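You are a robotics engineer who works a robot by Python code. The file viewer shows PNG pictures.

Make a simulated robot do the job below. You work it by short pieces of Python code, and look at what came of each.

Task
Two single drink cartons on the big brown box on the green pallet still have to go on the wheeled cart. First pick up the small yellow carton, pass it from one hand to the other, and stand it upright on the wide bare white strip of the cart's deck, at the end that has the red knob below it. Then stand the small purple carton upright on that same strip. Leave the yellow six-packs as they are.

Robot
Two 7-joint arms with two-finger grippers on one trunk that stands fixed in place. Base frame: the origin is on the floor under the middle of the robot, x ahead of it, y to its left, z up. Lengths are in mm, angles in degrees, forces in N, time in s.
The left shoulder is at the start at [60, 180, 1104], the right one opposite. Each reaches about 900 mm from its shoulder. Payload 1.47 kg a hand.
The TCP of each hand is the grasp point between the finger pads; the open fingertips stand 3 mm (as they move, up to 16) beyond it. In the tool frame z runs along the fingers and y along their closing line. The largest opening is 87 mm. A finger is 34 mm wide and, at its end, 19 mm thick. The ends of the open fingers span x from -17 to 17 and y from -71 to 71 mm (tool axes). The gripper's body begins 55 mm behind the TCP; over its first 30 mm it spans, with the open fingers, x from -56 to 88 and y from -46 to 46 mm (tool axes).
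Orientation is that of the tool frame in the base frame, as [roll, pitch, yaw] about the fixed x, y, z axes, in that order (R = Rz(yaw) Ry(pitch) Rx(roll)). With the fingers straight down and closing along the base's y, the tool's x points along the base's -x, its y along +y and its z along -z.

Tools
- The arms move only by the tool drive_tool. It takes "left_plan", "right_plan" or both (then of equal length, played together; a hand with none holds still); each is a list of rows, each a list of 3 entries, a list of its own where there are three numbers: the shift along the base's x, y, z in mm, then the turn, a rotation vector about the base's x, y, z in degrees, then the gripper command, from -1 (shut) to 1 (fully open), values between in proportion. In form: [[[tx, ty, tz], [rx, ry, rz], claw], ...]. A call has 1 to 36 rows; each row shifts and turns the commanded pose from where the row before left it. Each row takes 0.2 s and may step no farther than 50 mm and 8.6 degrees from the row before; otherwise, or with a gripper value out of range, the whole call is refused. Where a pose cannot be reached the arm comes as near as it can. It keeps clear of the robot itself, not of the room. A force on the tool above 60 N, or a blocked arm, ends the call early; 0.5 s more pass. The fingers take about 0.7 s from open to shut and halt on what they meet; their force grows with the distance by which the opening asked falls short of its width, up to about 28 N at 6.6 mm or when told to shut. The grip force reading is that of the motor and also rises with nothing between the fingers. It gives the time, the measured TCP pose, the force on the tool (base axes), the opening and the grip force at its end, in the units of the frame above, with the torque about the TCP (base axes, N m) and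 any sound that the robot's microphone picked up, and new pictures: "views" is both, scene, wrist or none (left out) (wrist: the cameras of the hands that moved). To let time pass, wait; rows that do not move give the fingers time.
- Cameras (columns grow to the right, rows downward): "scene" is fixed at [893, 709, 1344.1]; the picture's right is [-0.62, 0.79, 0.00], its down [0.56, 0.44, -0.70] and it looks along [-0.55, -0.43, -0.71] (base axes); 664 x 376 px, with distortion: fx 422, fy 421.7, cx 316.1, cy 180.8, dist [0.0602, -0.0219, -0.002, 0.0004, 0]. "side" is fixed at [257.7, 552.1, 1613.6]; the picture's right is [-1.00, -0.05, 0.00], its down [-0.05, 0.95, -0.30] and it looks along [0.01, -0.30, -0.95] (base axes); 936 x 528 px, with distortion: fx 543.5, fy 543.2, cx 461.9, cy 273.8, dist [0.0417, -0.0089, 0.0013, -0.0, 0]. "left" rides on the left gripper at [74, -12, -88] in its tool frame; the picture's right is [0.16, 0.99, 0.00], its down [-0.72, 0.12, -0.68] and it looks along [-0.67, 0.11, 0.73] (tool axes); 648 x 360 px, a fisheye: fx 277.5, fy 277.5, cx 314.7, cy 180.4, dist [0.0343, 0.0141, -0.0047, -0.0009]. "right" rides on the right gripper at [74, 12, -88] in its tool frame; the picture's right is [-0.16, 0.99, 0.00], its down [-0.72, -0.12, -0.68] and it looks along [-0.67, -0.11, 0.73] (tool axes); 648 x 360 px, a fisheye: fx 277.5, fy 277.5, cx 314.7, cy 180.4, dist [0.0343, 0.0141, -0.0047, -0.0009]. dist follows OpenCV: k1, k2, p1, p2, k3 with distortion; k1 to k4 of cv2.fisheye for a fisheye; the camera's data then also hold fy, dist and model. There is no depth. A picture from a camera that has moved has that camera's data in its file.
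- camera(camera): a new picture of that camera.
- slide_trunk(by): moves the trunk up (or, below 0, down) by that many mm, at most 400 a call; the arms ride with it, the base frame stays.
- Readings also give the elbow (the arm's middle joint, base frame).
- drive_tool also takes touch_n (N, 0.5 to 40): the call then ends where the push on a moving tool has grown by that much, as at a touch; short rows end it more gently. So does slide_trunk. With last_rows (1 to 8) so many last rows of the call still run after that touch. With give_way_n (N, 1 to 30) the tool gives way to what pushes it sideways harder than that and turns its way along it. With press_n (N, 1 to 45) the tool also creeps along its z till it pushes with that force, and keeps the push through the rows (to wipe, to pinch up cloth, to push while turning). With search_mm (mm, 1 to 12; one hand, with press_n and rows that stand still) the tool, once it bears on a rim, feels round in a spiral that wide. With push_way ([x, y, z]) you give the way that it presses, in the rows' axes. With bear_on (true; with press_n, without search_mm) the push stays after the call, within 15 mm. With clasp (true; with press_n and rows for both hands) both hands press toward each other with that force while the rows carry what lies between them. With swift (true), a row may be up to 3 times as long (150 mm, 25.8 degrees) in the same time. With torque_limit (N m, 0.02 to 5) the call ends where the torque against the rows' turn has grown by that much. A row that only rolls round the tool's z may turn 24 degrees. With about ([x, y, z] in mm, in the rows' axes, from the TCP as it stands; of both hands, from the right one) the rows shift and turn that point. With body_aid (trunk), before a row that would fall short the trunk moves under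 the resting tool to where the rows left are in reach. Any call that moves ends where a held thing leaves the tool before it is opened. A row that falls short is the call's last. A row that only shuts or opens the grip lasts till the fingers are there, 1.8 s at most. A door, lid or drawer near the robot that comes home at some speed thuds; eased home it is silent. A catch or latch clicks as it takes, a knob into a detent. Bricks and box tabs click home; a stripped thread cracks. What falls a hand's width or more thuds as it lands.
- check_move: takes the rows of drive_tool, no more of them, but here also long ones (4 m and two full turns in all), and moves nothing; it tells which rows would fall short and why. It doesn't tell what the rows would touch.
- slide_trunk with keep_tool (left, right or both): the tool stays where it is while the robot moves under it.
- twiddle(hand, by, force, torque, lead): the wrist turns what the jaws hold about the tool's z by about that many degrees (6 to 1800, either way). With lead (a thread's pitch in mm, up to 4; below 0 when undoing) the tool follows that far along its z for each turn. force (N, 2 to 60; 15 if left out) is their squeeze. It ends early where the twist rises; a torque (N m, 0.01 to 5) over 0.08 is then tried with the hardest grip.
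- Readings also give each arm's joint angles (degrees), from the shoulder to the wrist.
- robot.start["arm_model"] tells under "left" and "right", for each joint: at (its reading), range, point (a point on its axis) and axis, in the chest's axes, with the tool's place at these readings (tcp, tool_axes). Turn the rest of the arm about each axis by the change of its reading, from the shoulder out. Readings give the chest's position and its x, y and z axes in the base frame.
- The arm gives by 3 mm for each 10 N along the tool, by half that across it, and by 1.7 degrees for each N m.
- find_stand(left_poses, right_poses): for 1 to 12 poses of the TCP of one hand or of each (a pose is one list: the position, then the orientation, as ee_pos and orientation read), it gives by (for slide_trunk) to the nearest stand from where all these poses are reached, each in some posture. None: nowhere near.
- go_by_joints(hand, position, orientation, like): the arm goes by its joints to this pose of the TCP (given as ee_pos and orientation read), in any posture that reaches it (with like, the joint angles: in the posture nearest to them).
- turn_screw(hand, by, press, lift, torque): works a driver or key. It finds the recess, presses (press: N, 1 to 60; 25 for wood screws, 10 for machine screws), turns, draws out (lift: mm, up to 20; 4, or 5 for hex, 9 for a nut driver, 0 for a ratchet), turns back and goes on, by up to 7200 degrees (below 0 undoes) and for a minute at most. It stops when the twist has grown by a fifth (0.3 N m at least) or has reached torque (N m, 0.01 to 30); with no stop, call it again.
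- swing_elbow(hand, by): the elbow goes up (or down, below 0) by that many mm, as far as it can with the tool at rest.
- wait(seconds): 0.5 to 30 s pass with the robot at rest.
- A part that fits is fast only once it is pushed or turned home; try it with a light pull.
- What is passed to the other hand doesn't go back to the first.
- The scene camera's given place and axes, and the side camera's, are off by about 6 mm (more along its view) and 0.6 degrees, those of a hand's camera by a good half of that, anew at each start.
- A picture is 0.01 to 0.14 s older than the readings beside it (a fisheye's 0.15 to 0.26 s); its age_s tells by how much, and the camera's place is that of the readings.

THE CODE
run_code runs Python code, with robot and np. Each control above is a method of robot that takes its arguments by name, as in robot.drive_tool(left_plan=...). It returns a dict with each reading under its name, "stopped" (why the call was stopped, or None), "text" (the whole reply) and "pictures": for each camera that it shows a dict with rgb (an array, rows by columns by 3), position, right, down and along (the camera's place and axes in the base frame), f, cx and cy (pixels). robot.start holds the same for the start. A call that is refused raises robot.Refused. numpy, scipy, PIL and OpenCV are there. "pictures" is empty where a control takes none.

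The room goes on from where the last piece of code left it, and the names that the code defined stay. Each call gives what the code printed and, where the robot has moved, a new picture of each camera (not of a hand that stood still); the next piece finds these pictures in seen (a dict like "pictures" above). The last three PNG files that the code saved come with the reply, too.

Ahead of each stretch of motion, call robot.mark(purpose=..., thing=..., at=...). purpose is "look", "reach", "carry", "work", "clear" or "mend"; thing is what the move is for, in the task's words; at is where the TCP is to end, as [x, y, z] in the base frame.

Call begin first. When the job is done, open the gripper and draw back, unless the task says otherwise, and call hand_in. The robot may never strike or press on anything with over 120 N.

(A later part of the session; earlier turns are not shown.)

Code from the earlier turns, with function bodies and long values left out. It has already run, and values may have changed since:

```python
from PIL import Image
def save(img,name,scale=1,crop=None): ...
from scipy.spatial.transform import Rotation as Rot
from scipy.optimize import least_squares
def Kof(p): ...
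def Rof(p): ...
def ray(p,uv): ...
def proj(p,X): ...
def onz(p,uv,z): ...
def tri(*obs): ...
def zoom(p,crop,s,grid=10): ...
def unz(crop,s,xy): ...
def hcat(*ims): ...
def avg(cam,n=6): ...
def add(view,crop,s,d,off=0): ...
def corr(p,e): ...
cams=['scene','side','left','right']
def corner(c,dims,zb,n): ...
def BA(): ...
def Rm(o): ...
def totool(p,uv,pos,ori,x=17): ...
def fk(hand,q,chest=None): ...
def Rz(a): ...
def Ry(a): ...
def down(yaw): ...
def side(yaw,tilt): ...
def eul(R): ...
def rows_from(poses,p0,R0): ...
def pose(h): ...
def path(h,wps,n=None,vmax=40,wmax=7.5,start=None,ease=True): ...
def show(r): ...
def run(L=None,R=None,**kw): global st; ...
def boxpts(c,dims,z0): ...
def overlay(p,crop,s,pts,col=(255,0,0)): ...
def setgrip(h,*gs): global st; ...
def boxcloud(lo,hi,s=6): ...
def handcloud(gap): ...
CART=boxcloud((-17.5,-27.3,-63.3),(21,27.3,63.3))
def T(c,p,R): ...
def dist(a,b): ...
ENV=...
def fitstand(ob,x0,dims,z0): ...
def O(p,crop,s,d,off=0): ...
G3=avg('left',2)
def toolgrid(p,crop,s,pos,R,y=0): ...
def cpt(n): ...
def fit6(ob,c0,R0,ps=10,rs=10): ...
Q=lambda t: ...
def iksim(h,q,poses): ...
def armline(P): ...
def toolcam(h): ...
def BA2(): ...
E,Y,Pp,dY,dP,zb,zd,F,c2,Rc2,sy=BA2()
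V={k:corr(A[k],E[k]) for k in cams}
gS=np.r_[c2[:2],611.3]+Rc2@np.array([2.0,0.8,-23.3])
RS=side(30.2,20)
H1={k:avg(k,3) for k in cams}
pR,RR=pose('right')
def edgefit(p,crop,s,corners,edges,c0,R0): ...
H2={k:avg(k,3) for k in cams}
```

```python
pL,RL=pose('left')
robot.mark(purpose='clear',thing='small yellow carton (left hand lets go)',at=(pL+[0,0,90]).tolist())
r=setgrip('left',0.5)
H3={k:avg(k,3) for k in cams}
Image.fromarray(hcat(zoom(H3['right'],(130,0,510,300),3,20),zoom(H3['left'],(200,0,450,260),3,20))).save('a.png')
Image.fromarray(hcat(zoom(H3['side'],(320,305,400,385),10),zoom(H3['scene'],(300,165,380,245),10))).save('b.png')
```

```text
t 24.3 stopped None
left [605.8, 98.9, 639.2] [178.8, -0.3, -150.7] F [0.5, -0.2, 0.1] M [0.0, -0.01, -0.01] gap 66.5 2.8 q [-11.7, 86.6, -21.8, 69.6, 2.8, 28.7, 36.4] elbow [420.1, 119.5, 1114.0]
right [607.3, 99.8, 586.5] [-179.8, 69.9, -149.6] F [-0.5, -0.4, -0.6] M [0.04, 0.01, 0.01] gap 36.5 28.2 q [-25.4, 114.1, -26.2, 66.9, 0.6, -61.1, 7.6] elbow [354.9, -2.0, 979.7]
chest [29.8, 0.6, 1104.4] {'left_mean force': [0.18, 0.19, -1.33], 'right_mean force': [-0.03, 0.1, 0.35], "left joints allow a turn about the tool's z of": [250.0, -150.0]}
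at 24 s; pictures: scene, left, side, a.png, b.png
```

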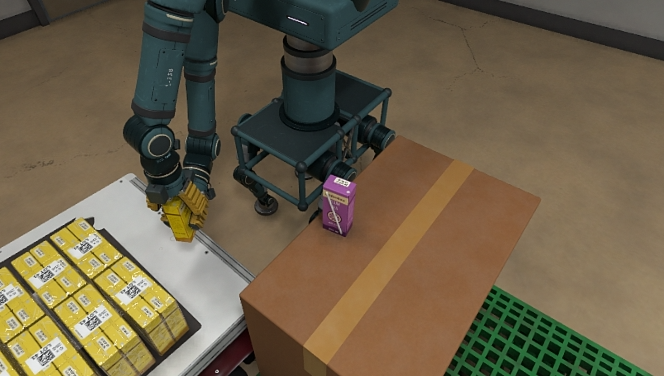

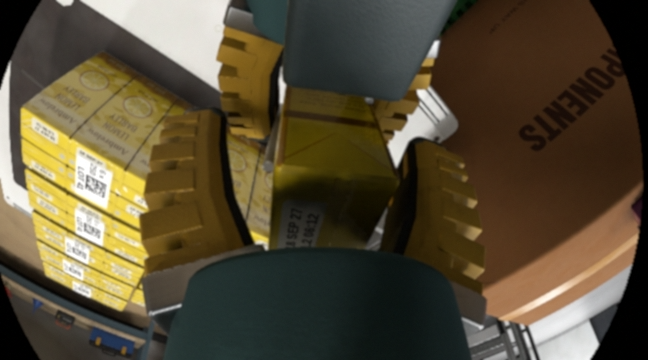

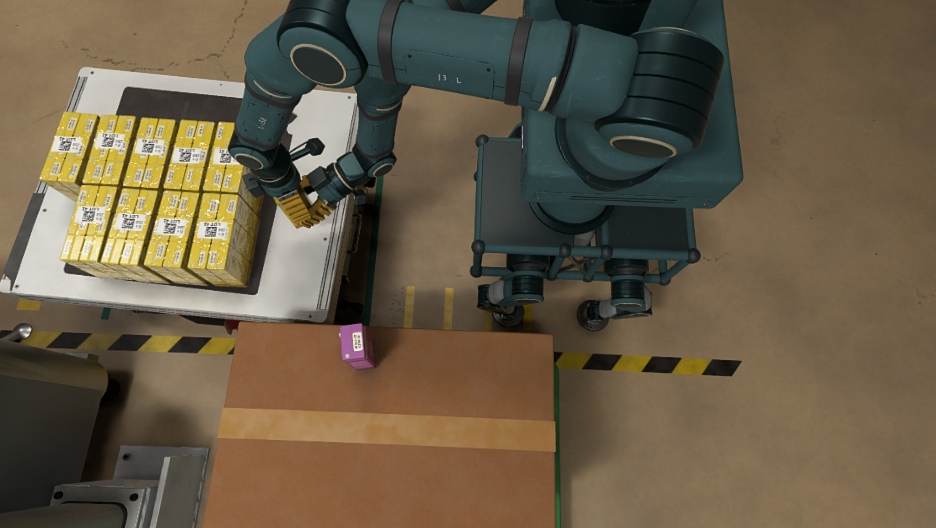

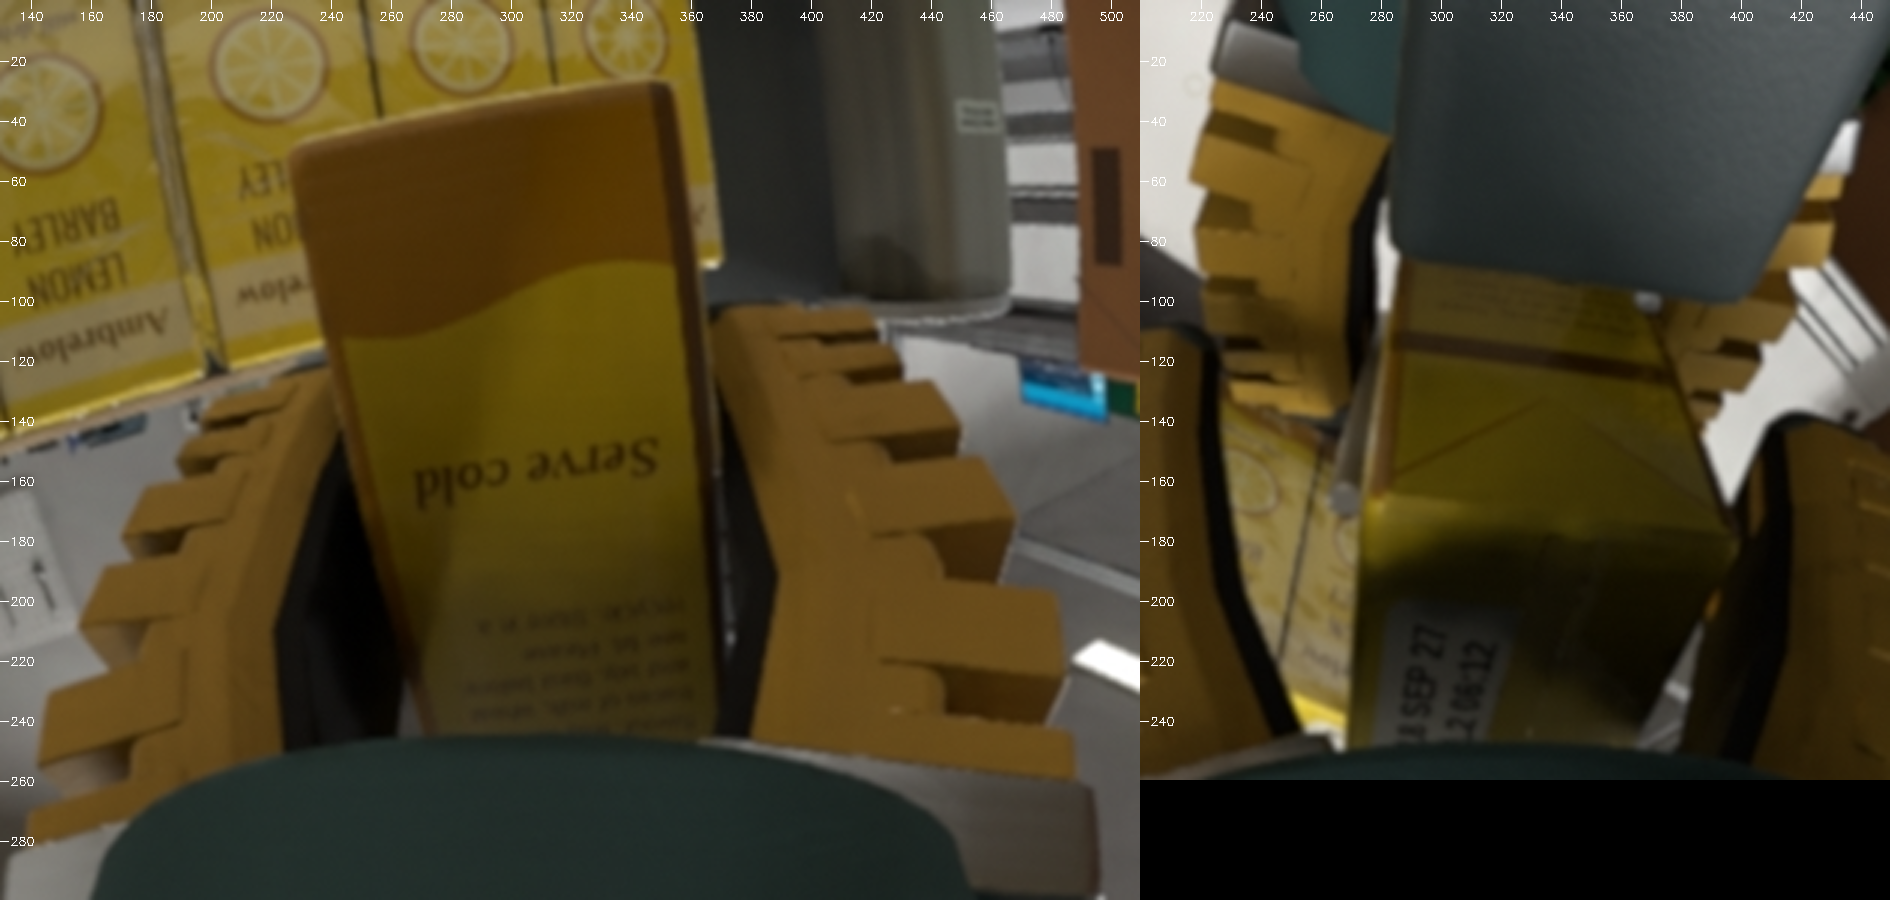

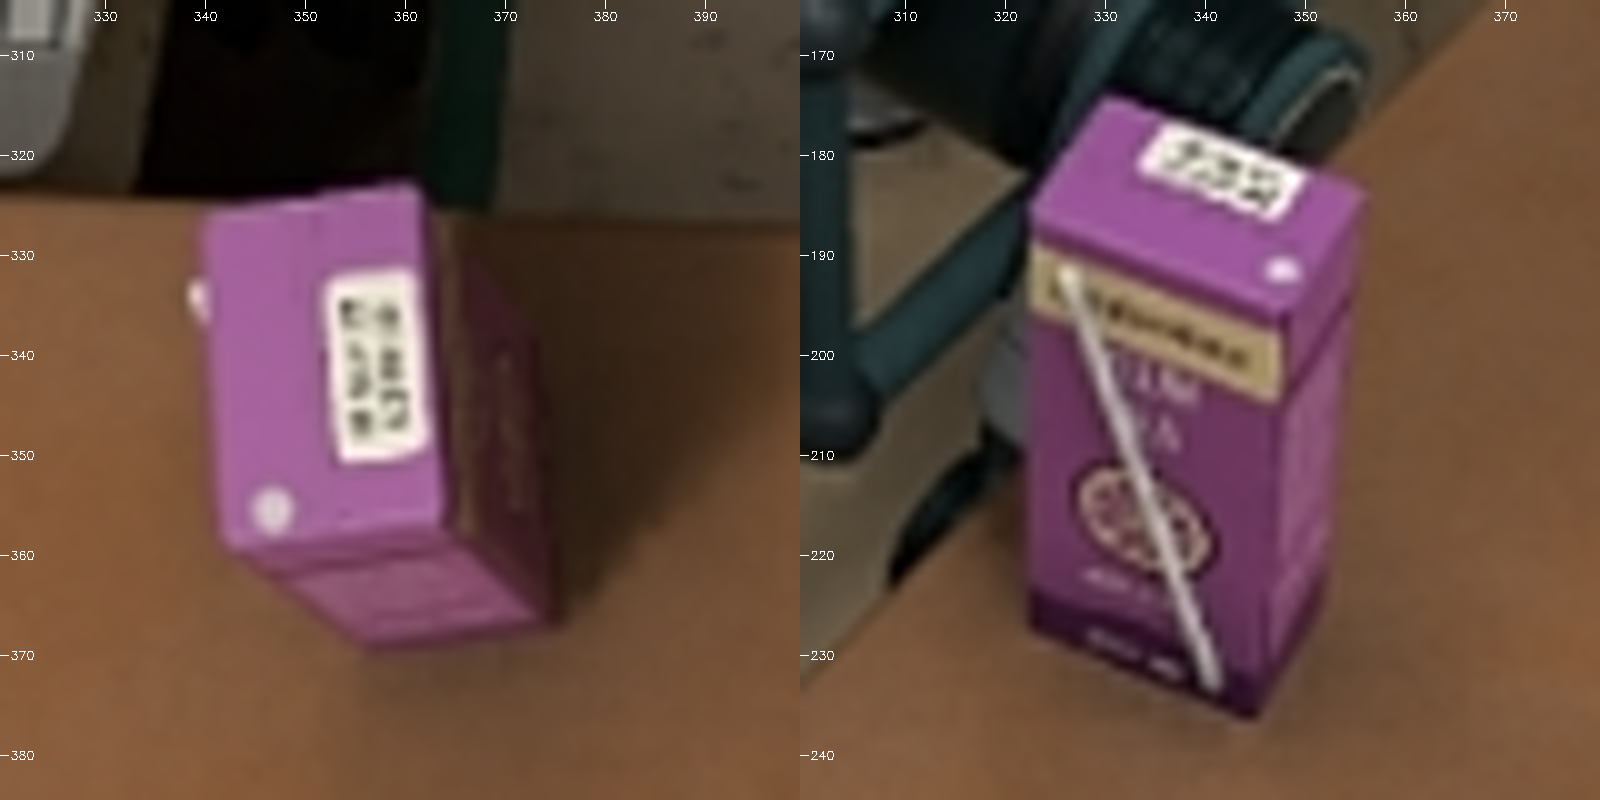

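```python
pL,RL=pose('left');pR,RR=pose('right')
cc=(200,70)
EDG={n:onz(V['side'],unz(cc,5,xy),zd) for n,xy in {'edge1':(825,170),'edge2':(735,650),'edge3':(637,1200),'rail1':(772,170),'rail2':(685,650),'rail3':(583,1195),'mat1':(462,326),'mat2':(385,680),'mat3':(290,1110)}.items()}
print(EDG)
Rcy=Rz(-60.1); cy=pR-Rcy@np.array([2.2,3,-23.3]); cR=RR.T@(cy-pR); RcR=RR.T@Rcy
RSp=Rz(-2-29.9)@RR
place=np.array([615,-135,453+63.3])-RSp@cR
pre=place+[0,0,20]
Rcp=Rz(Pp[2]); gP=np.r_[Pp[:2],0]+Rcp@np.array([2.0,-2.5,0])
Lp=path('left',[(pL+[2,2,85],RL,.5),((565,205,795),down(55),.5),(gP+[0,0,800],down(Pp[2]+90),.5)],n=17)
Rp=[(pR,RR,-1)]*4+path('right',[((616,-40,570),Rz(-20)@RR,-1),(pre,RSp,-1)],n=13)
for (p,R,g),(q,Qq,h) in zip(Lp,Rp):
    l=T(handcloud(66),p,R);rr=np.vstack([T(handcloud(37),q,Qq),T(CART,q+Qq@cR,Qq@RcR)])
    print(p,q,'LR %.0f'%dist(l,rr),{k:(int(dist(e,l)),int(dist(e,rr))) for k,e in ENV.items()})
lr=rows_from(Lp,pL,RL);rr=rows_from(Rp,pR,RR)
print(max(np.linalg.norm(x[0]) for x in lr+rr),max(np.linalg.norm(x[1]) for x in lr+rr))
ck=robot.check_move(left_plan=lr+[[[0,0,0],[0,0,0],.5]],right_plan=rr+[[[0,0,-28],[0,0,0],-1]])['text'];print(ck,place)
assert ck.startswith('every') and Lp[3][0][2]-pL[2]>65
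robot.mark(purpose='carry',thing='small yellow carton, to the white strip',at=place.tolist())
r=run(Lp,Rp)
print(pre,eul(RSp),gP)
```

```text
{'edge1': array([ 527.54, -249.09,  451.27]), 'edge2': array([545.07,  13.  , 451.27]), 'edge3': array([559.74, 278.59, 451.27]), 'rail1': array([ 553.7 , -247.79,  451.27]), 'rail2': array([568.32,  14.06, 451.27]), 'rail3': array([583.51, 277.31, 451.27]), 'mat1': array([ 694.52, -152.67,  451.27]), 'mat2': array([705.05,  35.73, 451.27]), 'mat3': array([716.54, 244.08, 451.27])}
[606.53  98.95 653.28] [607.3  99.8 586.5] LR 13 {'box': (188, 198), 'deck': (180, 64), 'packs': (95, 82), 'purple': (253, 269)}
[607.42  99.3  680.07] [607.3  99.8 586.5] LR 13 {'box': (190, 198), 'deck': (207, 64), 'packs': (112, 82), 'purple': (253, 269)}
[607.78 100.16 709.27] [607.3  99.8 586.5] LR 24 {'box': (196, 198), 'deck': (236, 64), 'packs': (134, 82), 'purple': (252, 269)}
[607.33 102.56 731.96] [607.3  99.8 586.5] LR 44 {'box': (203, 198), 'deck': (259, 64), 'packs': (153, 82), 'purple': (249, 269)}
[601.92 117.4  753.09] [608.06  90.38 586.41] LR 63 {'box': (201, 207), 'deck': (281, 64), 'packs': (172, 82), 'purple': (233, 277)}
[592.09 142.57 772.23] [609.53  71.77 585.75] LR 83 {'box': (193, 226), 'deck': (300, 63), 'packs': (193, 82), 'purple': (205, 294)}
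[579.9  172.11 786.88] [611.23  48.97 584.07] LR 109 {'box': (184, 249), 'deck': (315, 62), 'packs': (210, 82), 'purple': (174, 315)}
[567.41 200.01 794.52] [612.76  26.67 581.59] LR 148 {'box': (175, 271), 'deck': (323, 59), 'packs': (221, 82), 'purple': (145, 335)}
[555.46 223.65 795.98] [614.07   4.86 578.42] LR 190 {'box': (166, 293), 'deck': (324, 56), 'packs': (228, 82), 'purple': (121, 351)}
[542.43 247.3  797.06] [615.14 -16.44 574.71] LR 230 {'box': (159, 315), 'deck': (325, 53), 'packs': (235, 83), 'purple': (97, 366)}
[528.25 271.13 797.96] [615.92 -37.24 570.58] LR 269 {'box': (153, 336), 'deck': (326, 49), 'packs': (245, 84), 'purple': (75, 381)}
[512.96 295.18 798.68] [616.5  -57.54 564.85] LR 298 {'box': (150, 357), 'deck': (327, 44), 'packs': (258, 86), 'purple': (55, 396)}
[496.58 319.44 799.25] [617.02 -77.34 555.83] LR 330 {'box': (149, 377), 'deck': (328, 36), 'packs': (272, 87), 'purple': (37, 410)}
[479.14 343.92 799.65] [617.46 -96.63 544.2 ] LR 361 {'box': (149, 396), 'deck': (328, 26), 'packs': (290, 87), 'purple': (25, 422)}
[460.64 368.64 799.9 ] [ 617.78 -115.42  530.69] LR 394 {'box': (149, 411), 'deck': (331, 18), 'packs': (312, 88), 'purple': (24, 434)}
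[445.11 388.59 799.99] [ 617.9  -130.09  519.01] LR 422 {'box': (149, 420), 'deck': (336, 14), 'packs': (332, 88), 'purple': (25, 442)}
[437.1  398.63 800.  ] [ 617.92 -137.3   513.  ] LR 436 {'box': (149, 423), 'deck': (339, 12), 'packs': (343, 89), 'purple': (28, 446)}
35.14613100247091 5.628088031824352
right hand would fall short: row 18 (row 18: joint 2 at its end (1 is at the shoulder); short by 8.0 mm and 0.0 degrees; the last pose is in reach with the trunk moved by -50.0 mm; with body_aid the robot looks for a place from which the rows are in reach) [ 617.92 -137.3   493.  ]
Traceback (most recent call last):
  File "code28", line 19, in <module>
    assert ck.startswith('every') and Lp[3][0][2]-pL[2]>65
           ^^^^^^^^^^^^^^^^^^^^^^^^^^^^^^^^^^^^^^^^^^^^^^^
AssertionError
at 24 s; pictures: scene, side
```

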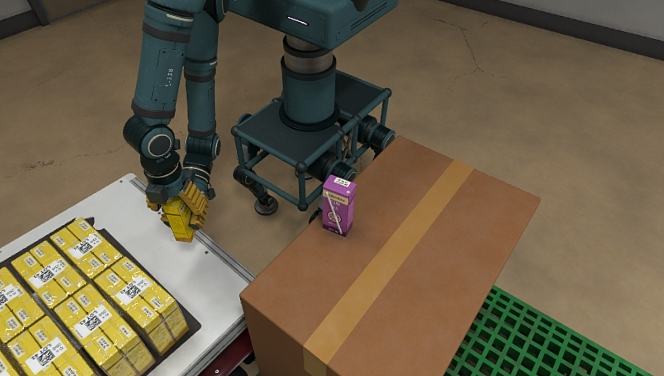

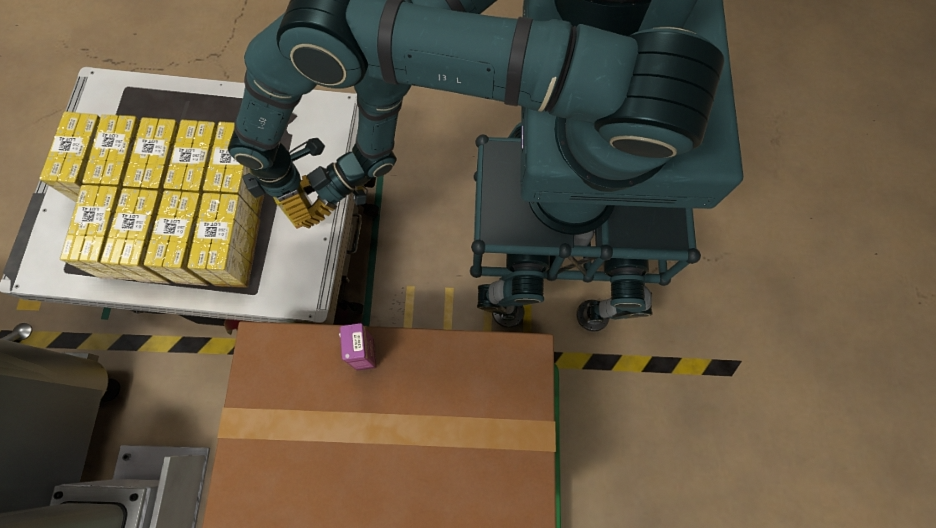

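```python
up=np.array([0,0,60.])
Lp=path('left',[(pL+[2,2,85],RL,.5),((565,205,815),down(55),.5),(gP+[0,0,800]+up,down(Pp[2]+90),.5)],n=16)
Rp=[(pR,RR,-1)]*4+path('right',[(pre+up,RSp,-1)],n=12)
lr=rows_from(Lp,pL,RL);rr=rows_from(Rp,pR,RR)
ck=robot.check_move(left_plan=lr+[[[0,0,-78],[0,0,0],.5]],right_plan=rr+[[[0,0,-30],[0,0,0],-1]])['text'];print(ck,Lp[3][0])
assert ck.startswith('every') and Lp[3][0][2]-pL[2]>65
robot.mark(purpose='carry',thing='small yellow carton, to the white strip',at=place.tolist())
r=run(Lp,Rp)
if r['stopped'] is None and r['right_finger_gap']>30 and np.linalg.norm(pose('right')[0]-pre-up)<6:
    r=robot.slide_trunk(by=-60);st=r;show(r)
print(pre,eul(RSp),gP)
```

```text
every row is in reach [606.54 104.89 739.36]
t 28.0 stopped None
left [437.6, 399.6, 861.7] [-180.0, 0.0, -80.1] F [0.2, -0.3, -0.1] M [-0.01, 0.02, -0.01] gap 66.5 2.6 q [-1.8, 39.2, -41.2, 115.1, 18.5, 23.8, 53.7] elbow [311.0, 286.5, 1344.4]
right [616.4, -136.0, 573.5] [-179.8, 70.1, 178.7] F [-0.7, -0.1, 0.0] M [0.02, 0.03, 0.06] gap 36.5 28.8 q [-8.6, 109.1, -28.5, 75.6, 15.6, -68.6, 8.0] elbow [391.3, -98.6, 972.8]
chest [29.8, 0.7, 1104.1] {"left joints allow a turn about the tool's z of": [290.0, -160.0], "right joints allow a turn about the tool's z of": [230.0, -190.0]}
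t 29.3 stopped None
left [436.9, 399.4, 799.6] [-180.0, 0.0, -80.1] F [0.4, 0.1, -0.3] M [0.04, 0.0, 0.05] gap 66.5 3.2 q [-1.5, 39.3, -40.8, 115.1, 18.2, 23.5, 53.9] elbow [314.6, 287.1, 1284.7]
right [618.7, -135.9, 515.0] [-179.5, 70.1, 178.8] F [-0.2, -0.3, -0.1] M [0.01, 0.01, -0.03] gap 36.5 28.8 q [-9.2, 109.7, -29.2, 75.1, 16.3, -68.2, 8.6] elbow [386.8, -92.5, 911.5]
chest [29.2, 0.3, 1045.7] {}
[ 617.92 -137.3   513.  ] [-179.8   69.9  178.5] [437.1  398.63   0.  ]
at 29 s; pictures: scene, right, left, side
```

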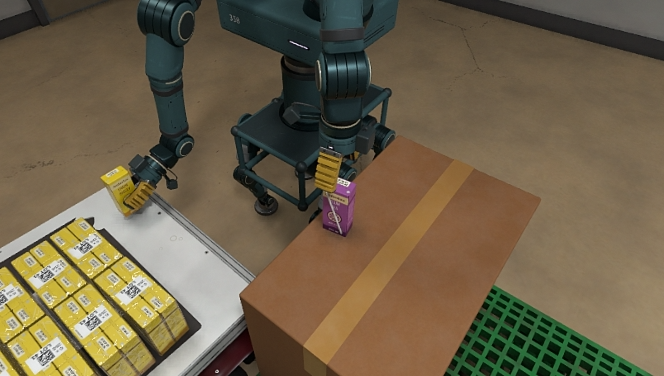

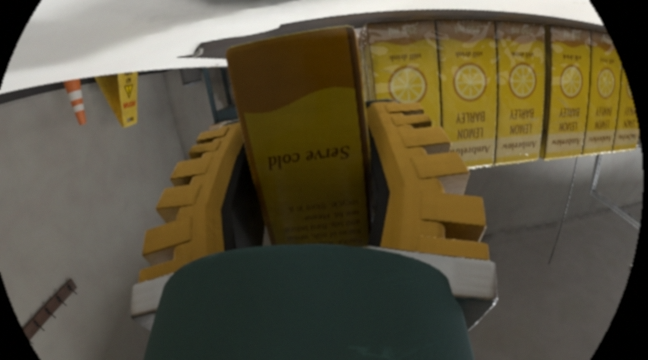

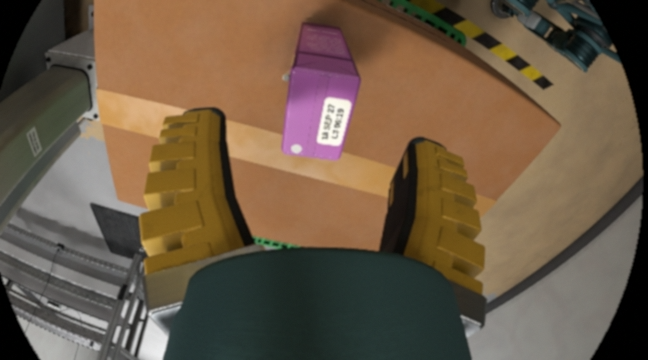

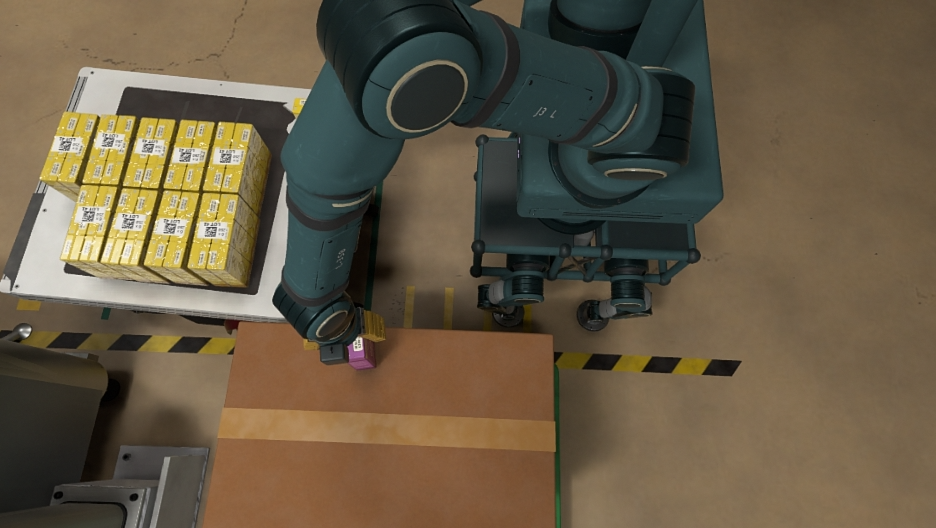

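```python
PL1=avg('left',3); stP=st
rows=[[[0,0,-4.],[0,0,0],-1]]*4+[[[0,0,-1.1],[0,0,0],-1]]*12
print(robot.check_move(right_plan=rows)['text'])
r=robot.drive_tool(right_plan=rows,touch_n=3);st=r;show(r);print(r['text'].split('chest axes')[1])
K1={k:avg(k,3) for k in ['scene','right']}
Image.fromarray(hcat(zoom(K1['scene'],(80,130,200,240),8,20),zoom(K1['right'],(130,0,510,300),2,20))).save('a.png')
```

```text
every row is in reach
t 32.0 stopped stopped in row 11 (right hand): the force on the tool changed by as much as was asked; the commanded pose now lies on the row's line, as far along as the tool got
left [436.8, 399.4, 799.1] [-180.0, 0.0, -80.1] F [0.1, -0.2, -0.2] M [0.02, -0.03, -0.04] gap 66.5 3.4 q [-1.5, 39.4, -40.8, 115.1, 18.2, 23.5, 53.9] elbow [313.8, 288.0, 1283.3]
right [617.2, -134.9, 494.3] [-180.0, 70.4, 178.4] F [0.1, 0.7, 0.5] M [0.04, -0.1, 0.0] gap 36.5 29.0 q [-7.2, 113.0, -29.4, 69.8, 16.5, -67.1, 7.7] elbow [381.5, -101.8, 890.2]
chest [29.1, 0.4, 1045.7] {"right joints allow a turn about the tool's z of": [230.0, -190.0], 'stopped in row 11 (right hand)': "the force on the tool changed by as much as was asked; the commanded pose now lies on the row's line, as far along as the tool got"}
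: [[1.0, 0.0, 0.0001], [0.0, 1.0, 0.0], [-0.0001, 0.0, 1.0]]
stopped in row 11 (right hand): the force on the tool changed by as much as was asked; the commanded pose now lies on the row's line, as far along as the tool got
at 32 s; pictures: scene, right, side, a.png
```

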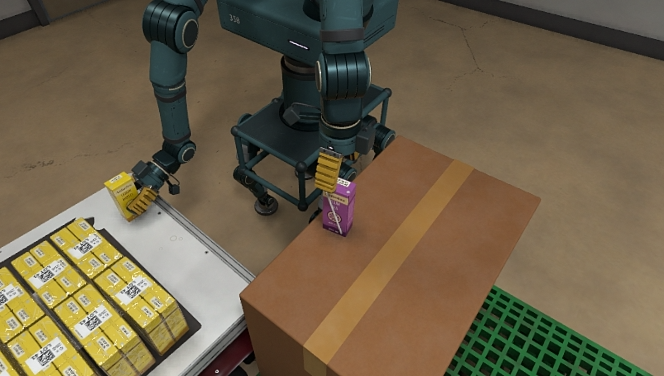

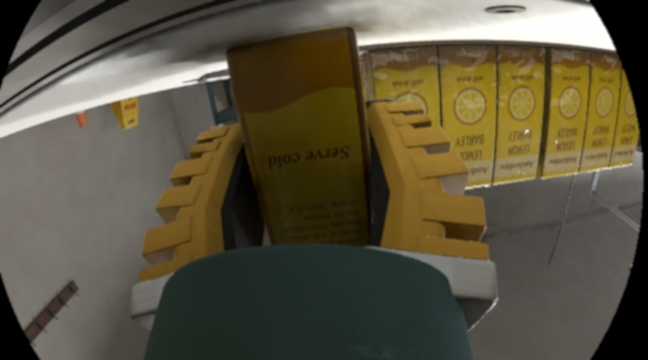

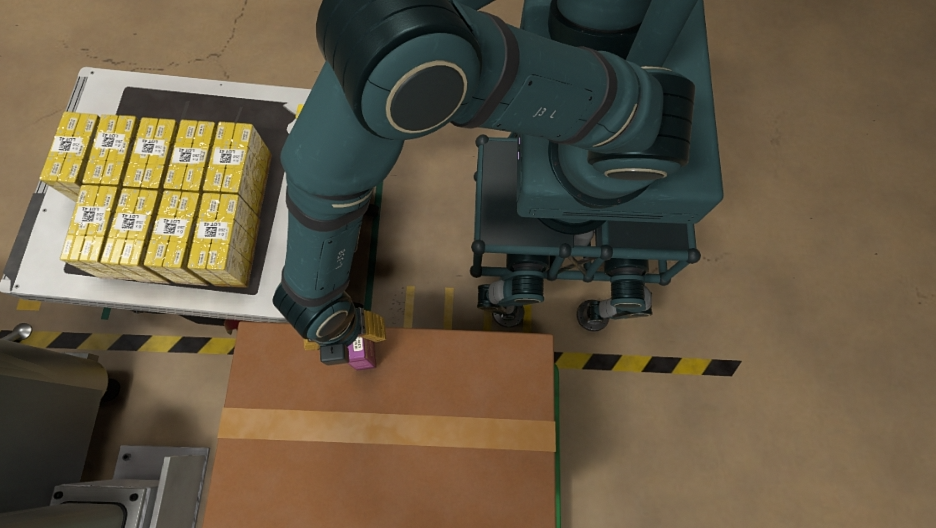

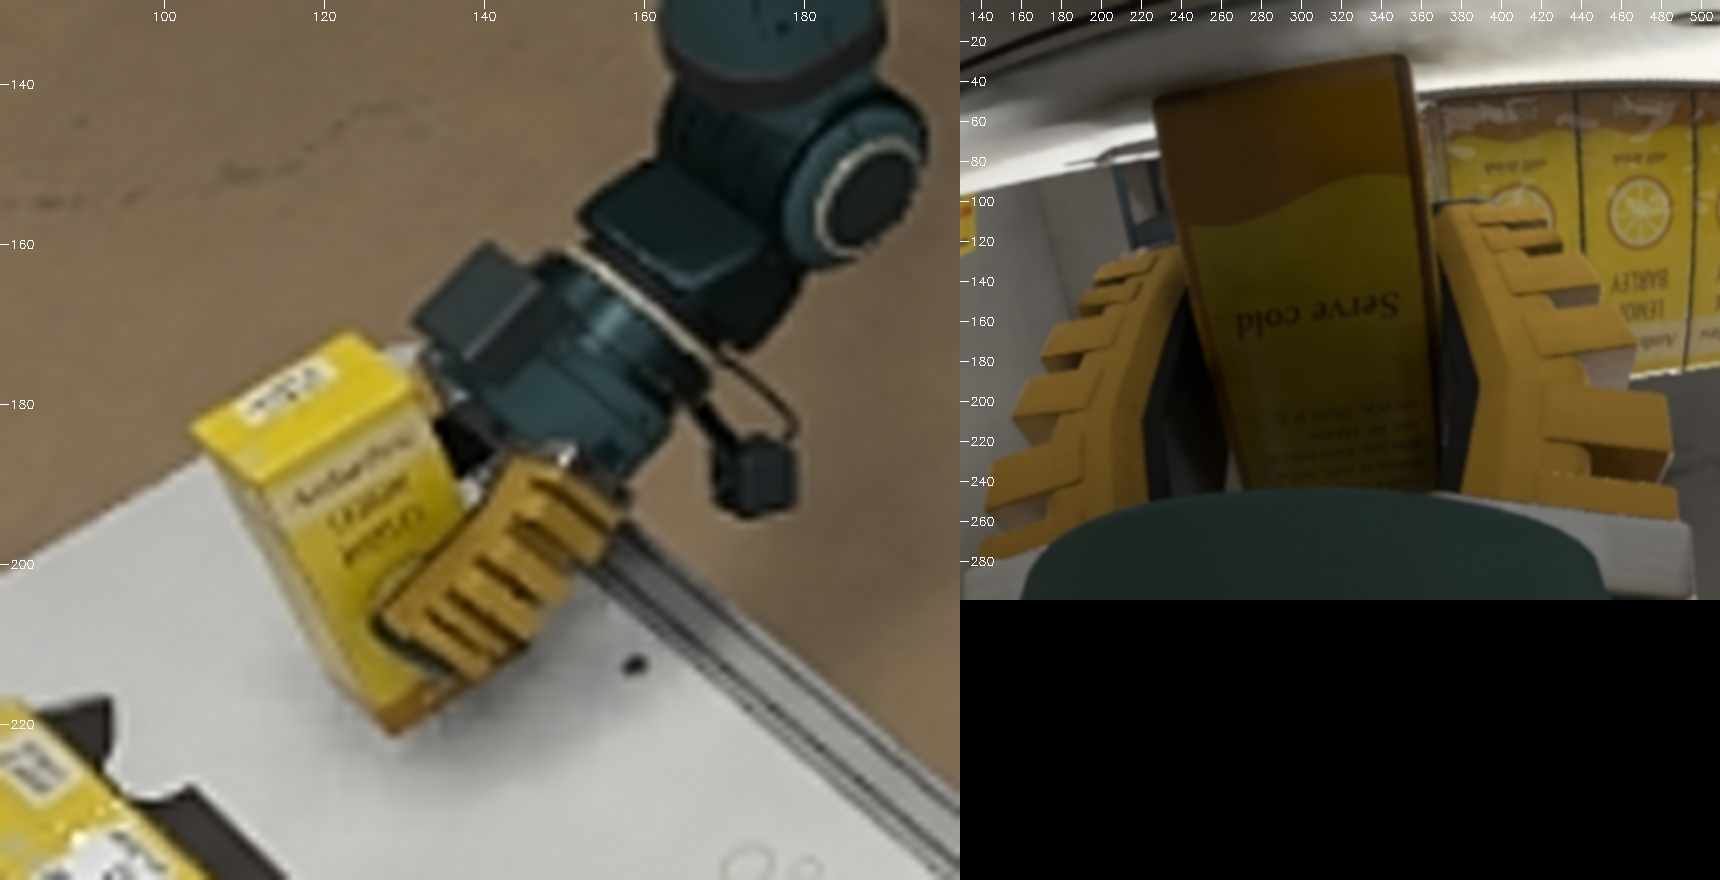

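```python
pR,RR=pose('right')
back=pR-125*RR[:,2]+[0,0,45]
Rp=path('right',[(pR-65*RR[:,2],RR,.8),(back,RR,1)],n=7)
ck=robot.check_move(right_plan=rows_from(Rp,pR,RR))['text'];print(ck,back)
assert ck.startswith('every')
robot.mark(purpose='clear',thing='small yellow carton',at=back.tolist())
r=setgrip('right',0.7)
pR,RR=pose('right')
r=run(R=path('right',[(pR-65*RR[:,2],RR,1),(back,RR,1)],n=7))
K2={k:avg(k,3) for k in cams}
pp=corr(K2['left'],E['left'])
Image.fromarray(hcat(zoom(K2['scene'],(80,130,200,240),8,20),overlay(pp,(250,0,390,180),6,boxpts(Pp,dP,zb),(255,255,0)))).save('a.png')
```

```text
every row is in reach [ 499.49 -131.61  581.23]
t 32.8 stopped None
left [436.9, 399.5, 799.1] [-180.0, 0.0, -80.1] F [0.2, -0.3, 0.9] M [-0.02, 0.01, -0.01] gap 66.5 2.9 q [-1.5, 39.4, -40.8, 115.1, 18.2, 23.5, 53.9] elbow [313.8, 288.0, 1283.3]
right [617.1, -134.9, 494.2] [-179.3, 70.1, 178.8] F [0.5, 0.1, -0.2] M [-0.03, 0.0, -0.02] gap 75.0 1.7 q [-7.3, 112.9, -29.4, 69.9, 16.6, -66.8, 7.4] elbow [381.5, -101.8, 890.2]
chest [29.1, 0.4, 1045.7] {'left_mean force': [-0.29, -0.23, -0.01], 'right_mean force': [0.13, 0.1, -0.18], "right joints allow a turn about the tool's z of": [230.0, -190.0]}
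t 34.6 stopped None
left [437.9, 398.8, 799.6] [-180.0, 0.0, -80.1] F [-0.3, 0.1, -0.9] M [0.0, -0.02, 0.01] gap 66.5 3.1 q [-1.5, 39.4, -40.8, 115.1, 18.2, 23.5, 53.9] elbow [313.8, 288.0, 1283.3]
right [498.5, -132.2, 580.5] [-179.3, 69.9, 179.2] F [-0.3, 0.1, 0.0] M [-0.05, 0.01, -0.02] gap 86.6 0.1 q [-15.6, 102.2, -24.6, 106.7, 17.6, -89.9, 12.3] elbow [399.2, -68.0, 970.5]
chest [29.1, 0.4, 1045.7] {"right joints allow a turn about the tool's z of": [250.0, -210.0]}
at 35 s; pictures: scene, right, side, a.png
```

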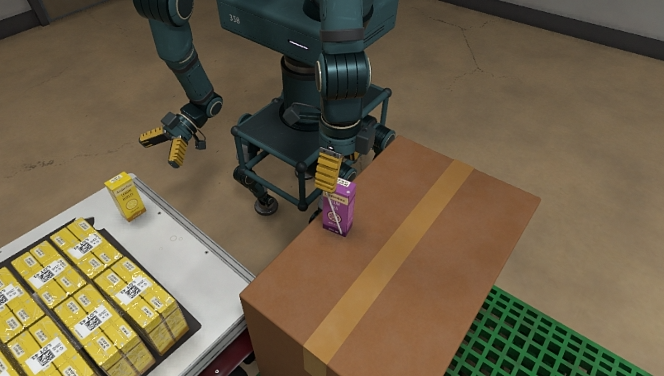

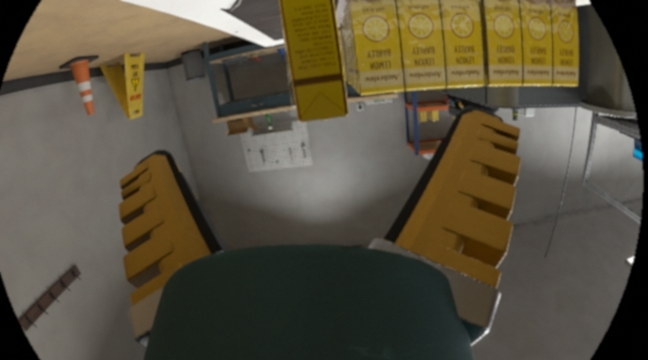

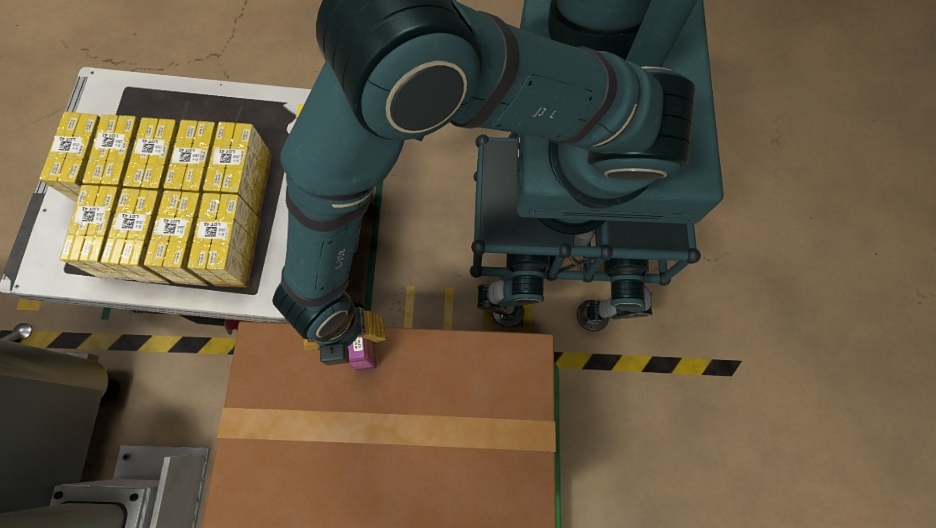

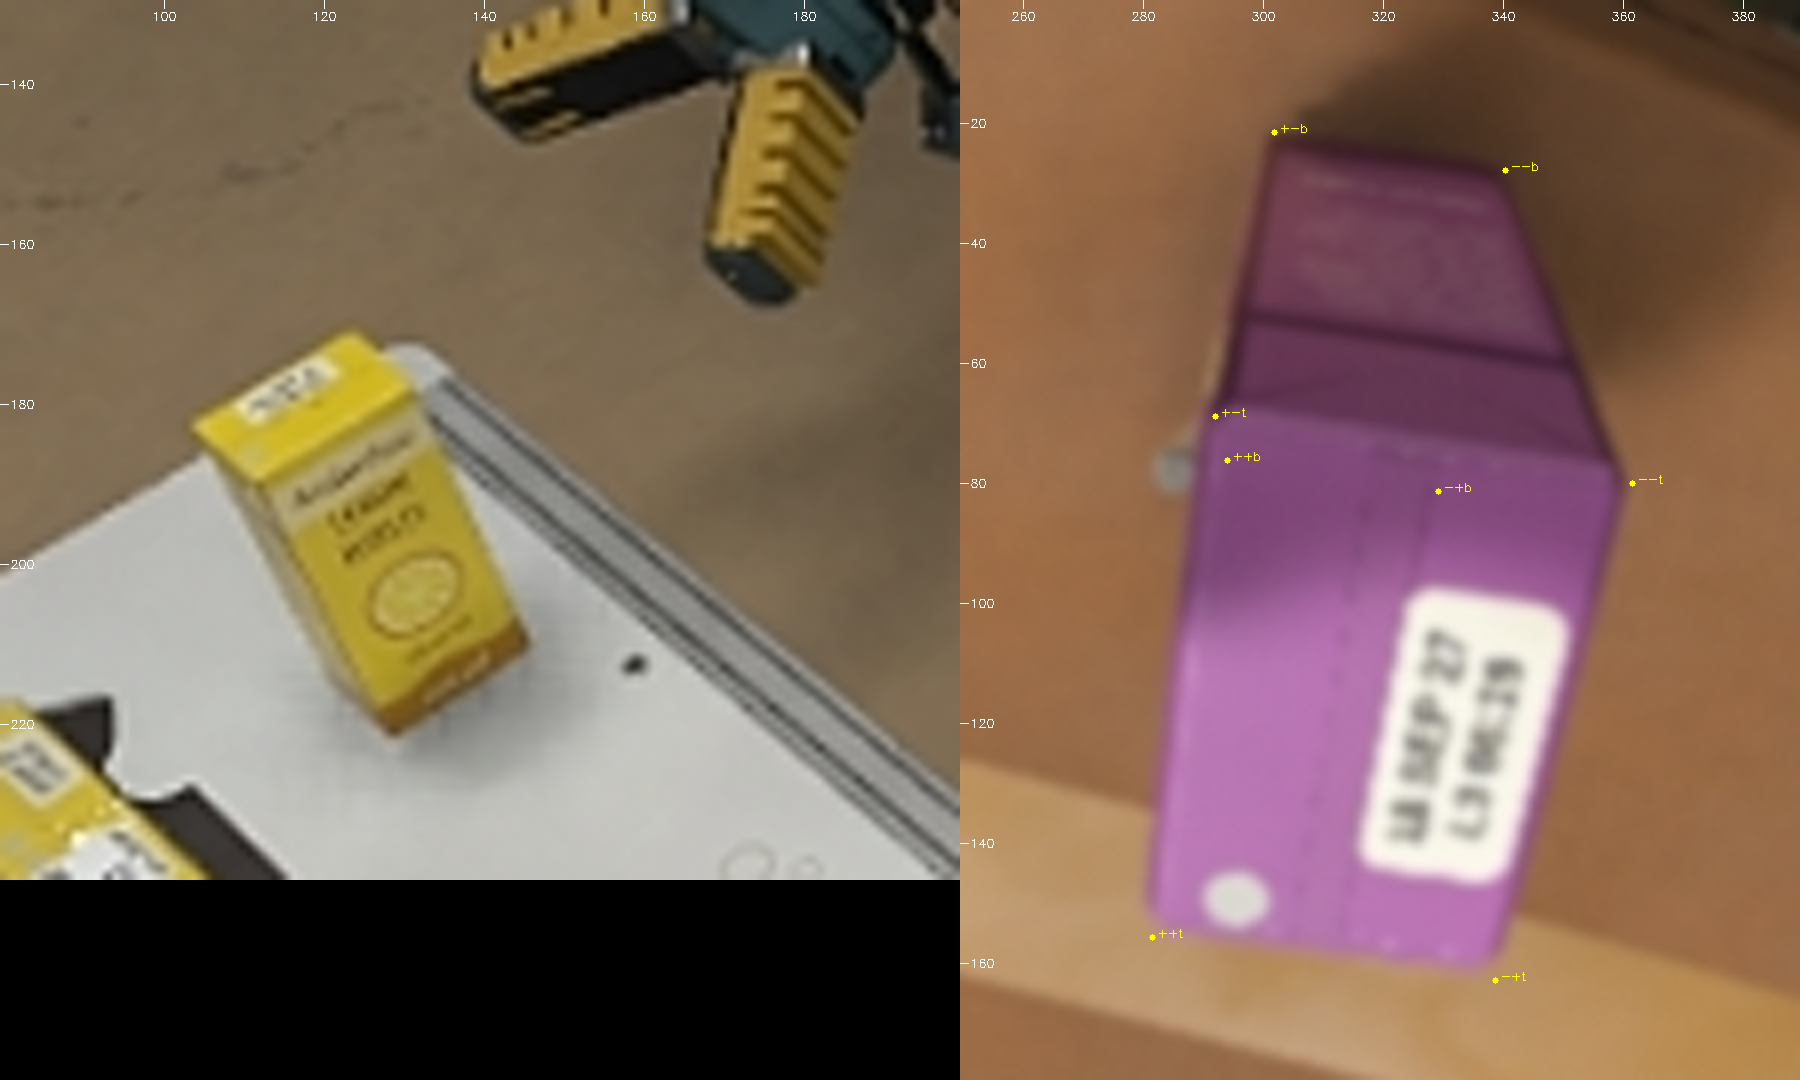

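```python
o=O(pp,(250,0),6,{'+-t':(1207,400),'--t':(1630,467),'-+t':(1497,972),'++t':(1143,922),'+-b':(1270,131),'--b':(1502,165)},960)
P2,e=fitstand(o,Pp,dP,zb);print(P2,e)
Rcp=Rz(P2[2]); gP=np.r_[P2[:2],724.3]+Rcp@np.array([1.8,-2.8,0]);print(gP)
robot.mark(purpose='reach',thing='small purple carton',at=gP.tolist())
r=run(path('left',[(gP,down(P2[2]+90),0.5)],n=6))
err=Rcp.T@(pose('left')[0]-gP);print('err',err)
Q0=avg('left',2)
if r['stopped'] is None and np.abs(err).max()<2.5 and np.linalg.norm(r['left_contact_force'])<2.5:
    r=setgrip('left',-1)
Q1=avg('left',3); stQ=st
c_=(220,20,430,270)
Image.fromarray(hcat(zoom(Q0,c_,3,20),zoom(Q1,c_,3,20),zoom(G3,c_,3,20))).save('a.png')
```

```text
[435.45 399.72  10.08] 0.5807537248290838
[437.71 397.28 724.3 ]
t 36.2 stopped None
left [437.1, 398.1, 724.3] [-180.0, 0.0, -80.2] F [0.4, -0.7, 0.2] M [0.01, 0.01, 0.01] gap 66.5 2.9 q [8.0, 48.0, -32.2, 111.9, 22.0, 15.7, 50.4] elbow [346.0, 311.7, 1233.9]
right [498.7, -132.2, 580.0] [-179.3, 70.0, 179.2] F [0.4, -0.8, -0.6] M [-0.02, -0.02, 0.01] gap 86.6 0.1 q [-15.5, 102.2, -24.6, 106.6, 17.7, -90.0, 12.3] elbow [400.2, -65.3, 968.6]
chest [29.1, 0.4, 1045.7] {"left joints allow a turn about the tool's z of": [300.0, -160.0]}
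err [-0.46  0.92  0.  ]
t 37.0 stopped None
left [438.1, 398.3, 725.6] [179.8, -0.1, -80.0] F [-1.1, -0.6, 0.5] M [-0.02, 0.14, 0.04] gap 36.1 29.5 q [7.8, 48.0, -32.4, 111.9, 21.9, 16.0, 50.6] elbow [346.8, 310.0, 1228.7]
right [498.6, -132.2, 580.0] [-179.3, 70.0, 179.2] F [0.6, -0.9, 0.8] M [0.0, 0.02, 0.03] gap 86.6 0.0 q [-15.5, 102.3, -24.6, 106.6, 17.7, -90.0, 12.3] elbow [400.2, -65.3, 968.6]
chest [29.1, 0.4, 1045.7] {'left_mean force': [-0.56, 0.11, 0.74], 'right_mean force': [-0.08, -0.23, -0.14], "left joints allow a turn about the tool's z of": [300.0, -160.0]}
at 37 s; pictures: scene, left, side, a.png
```

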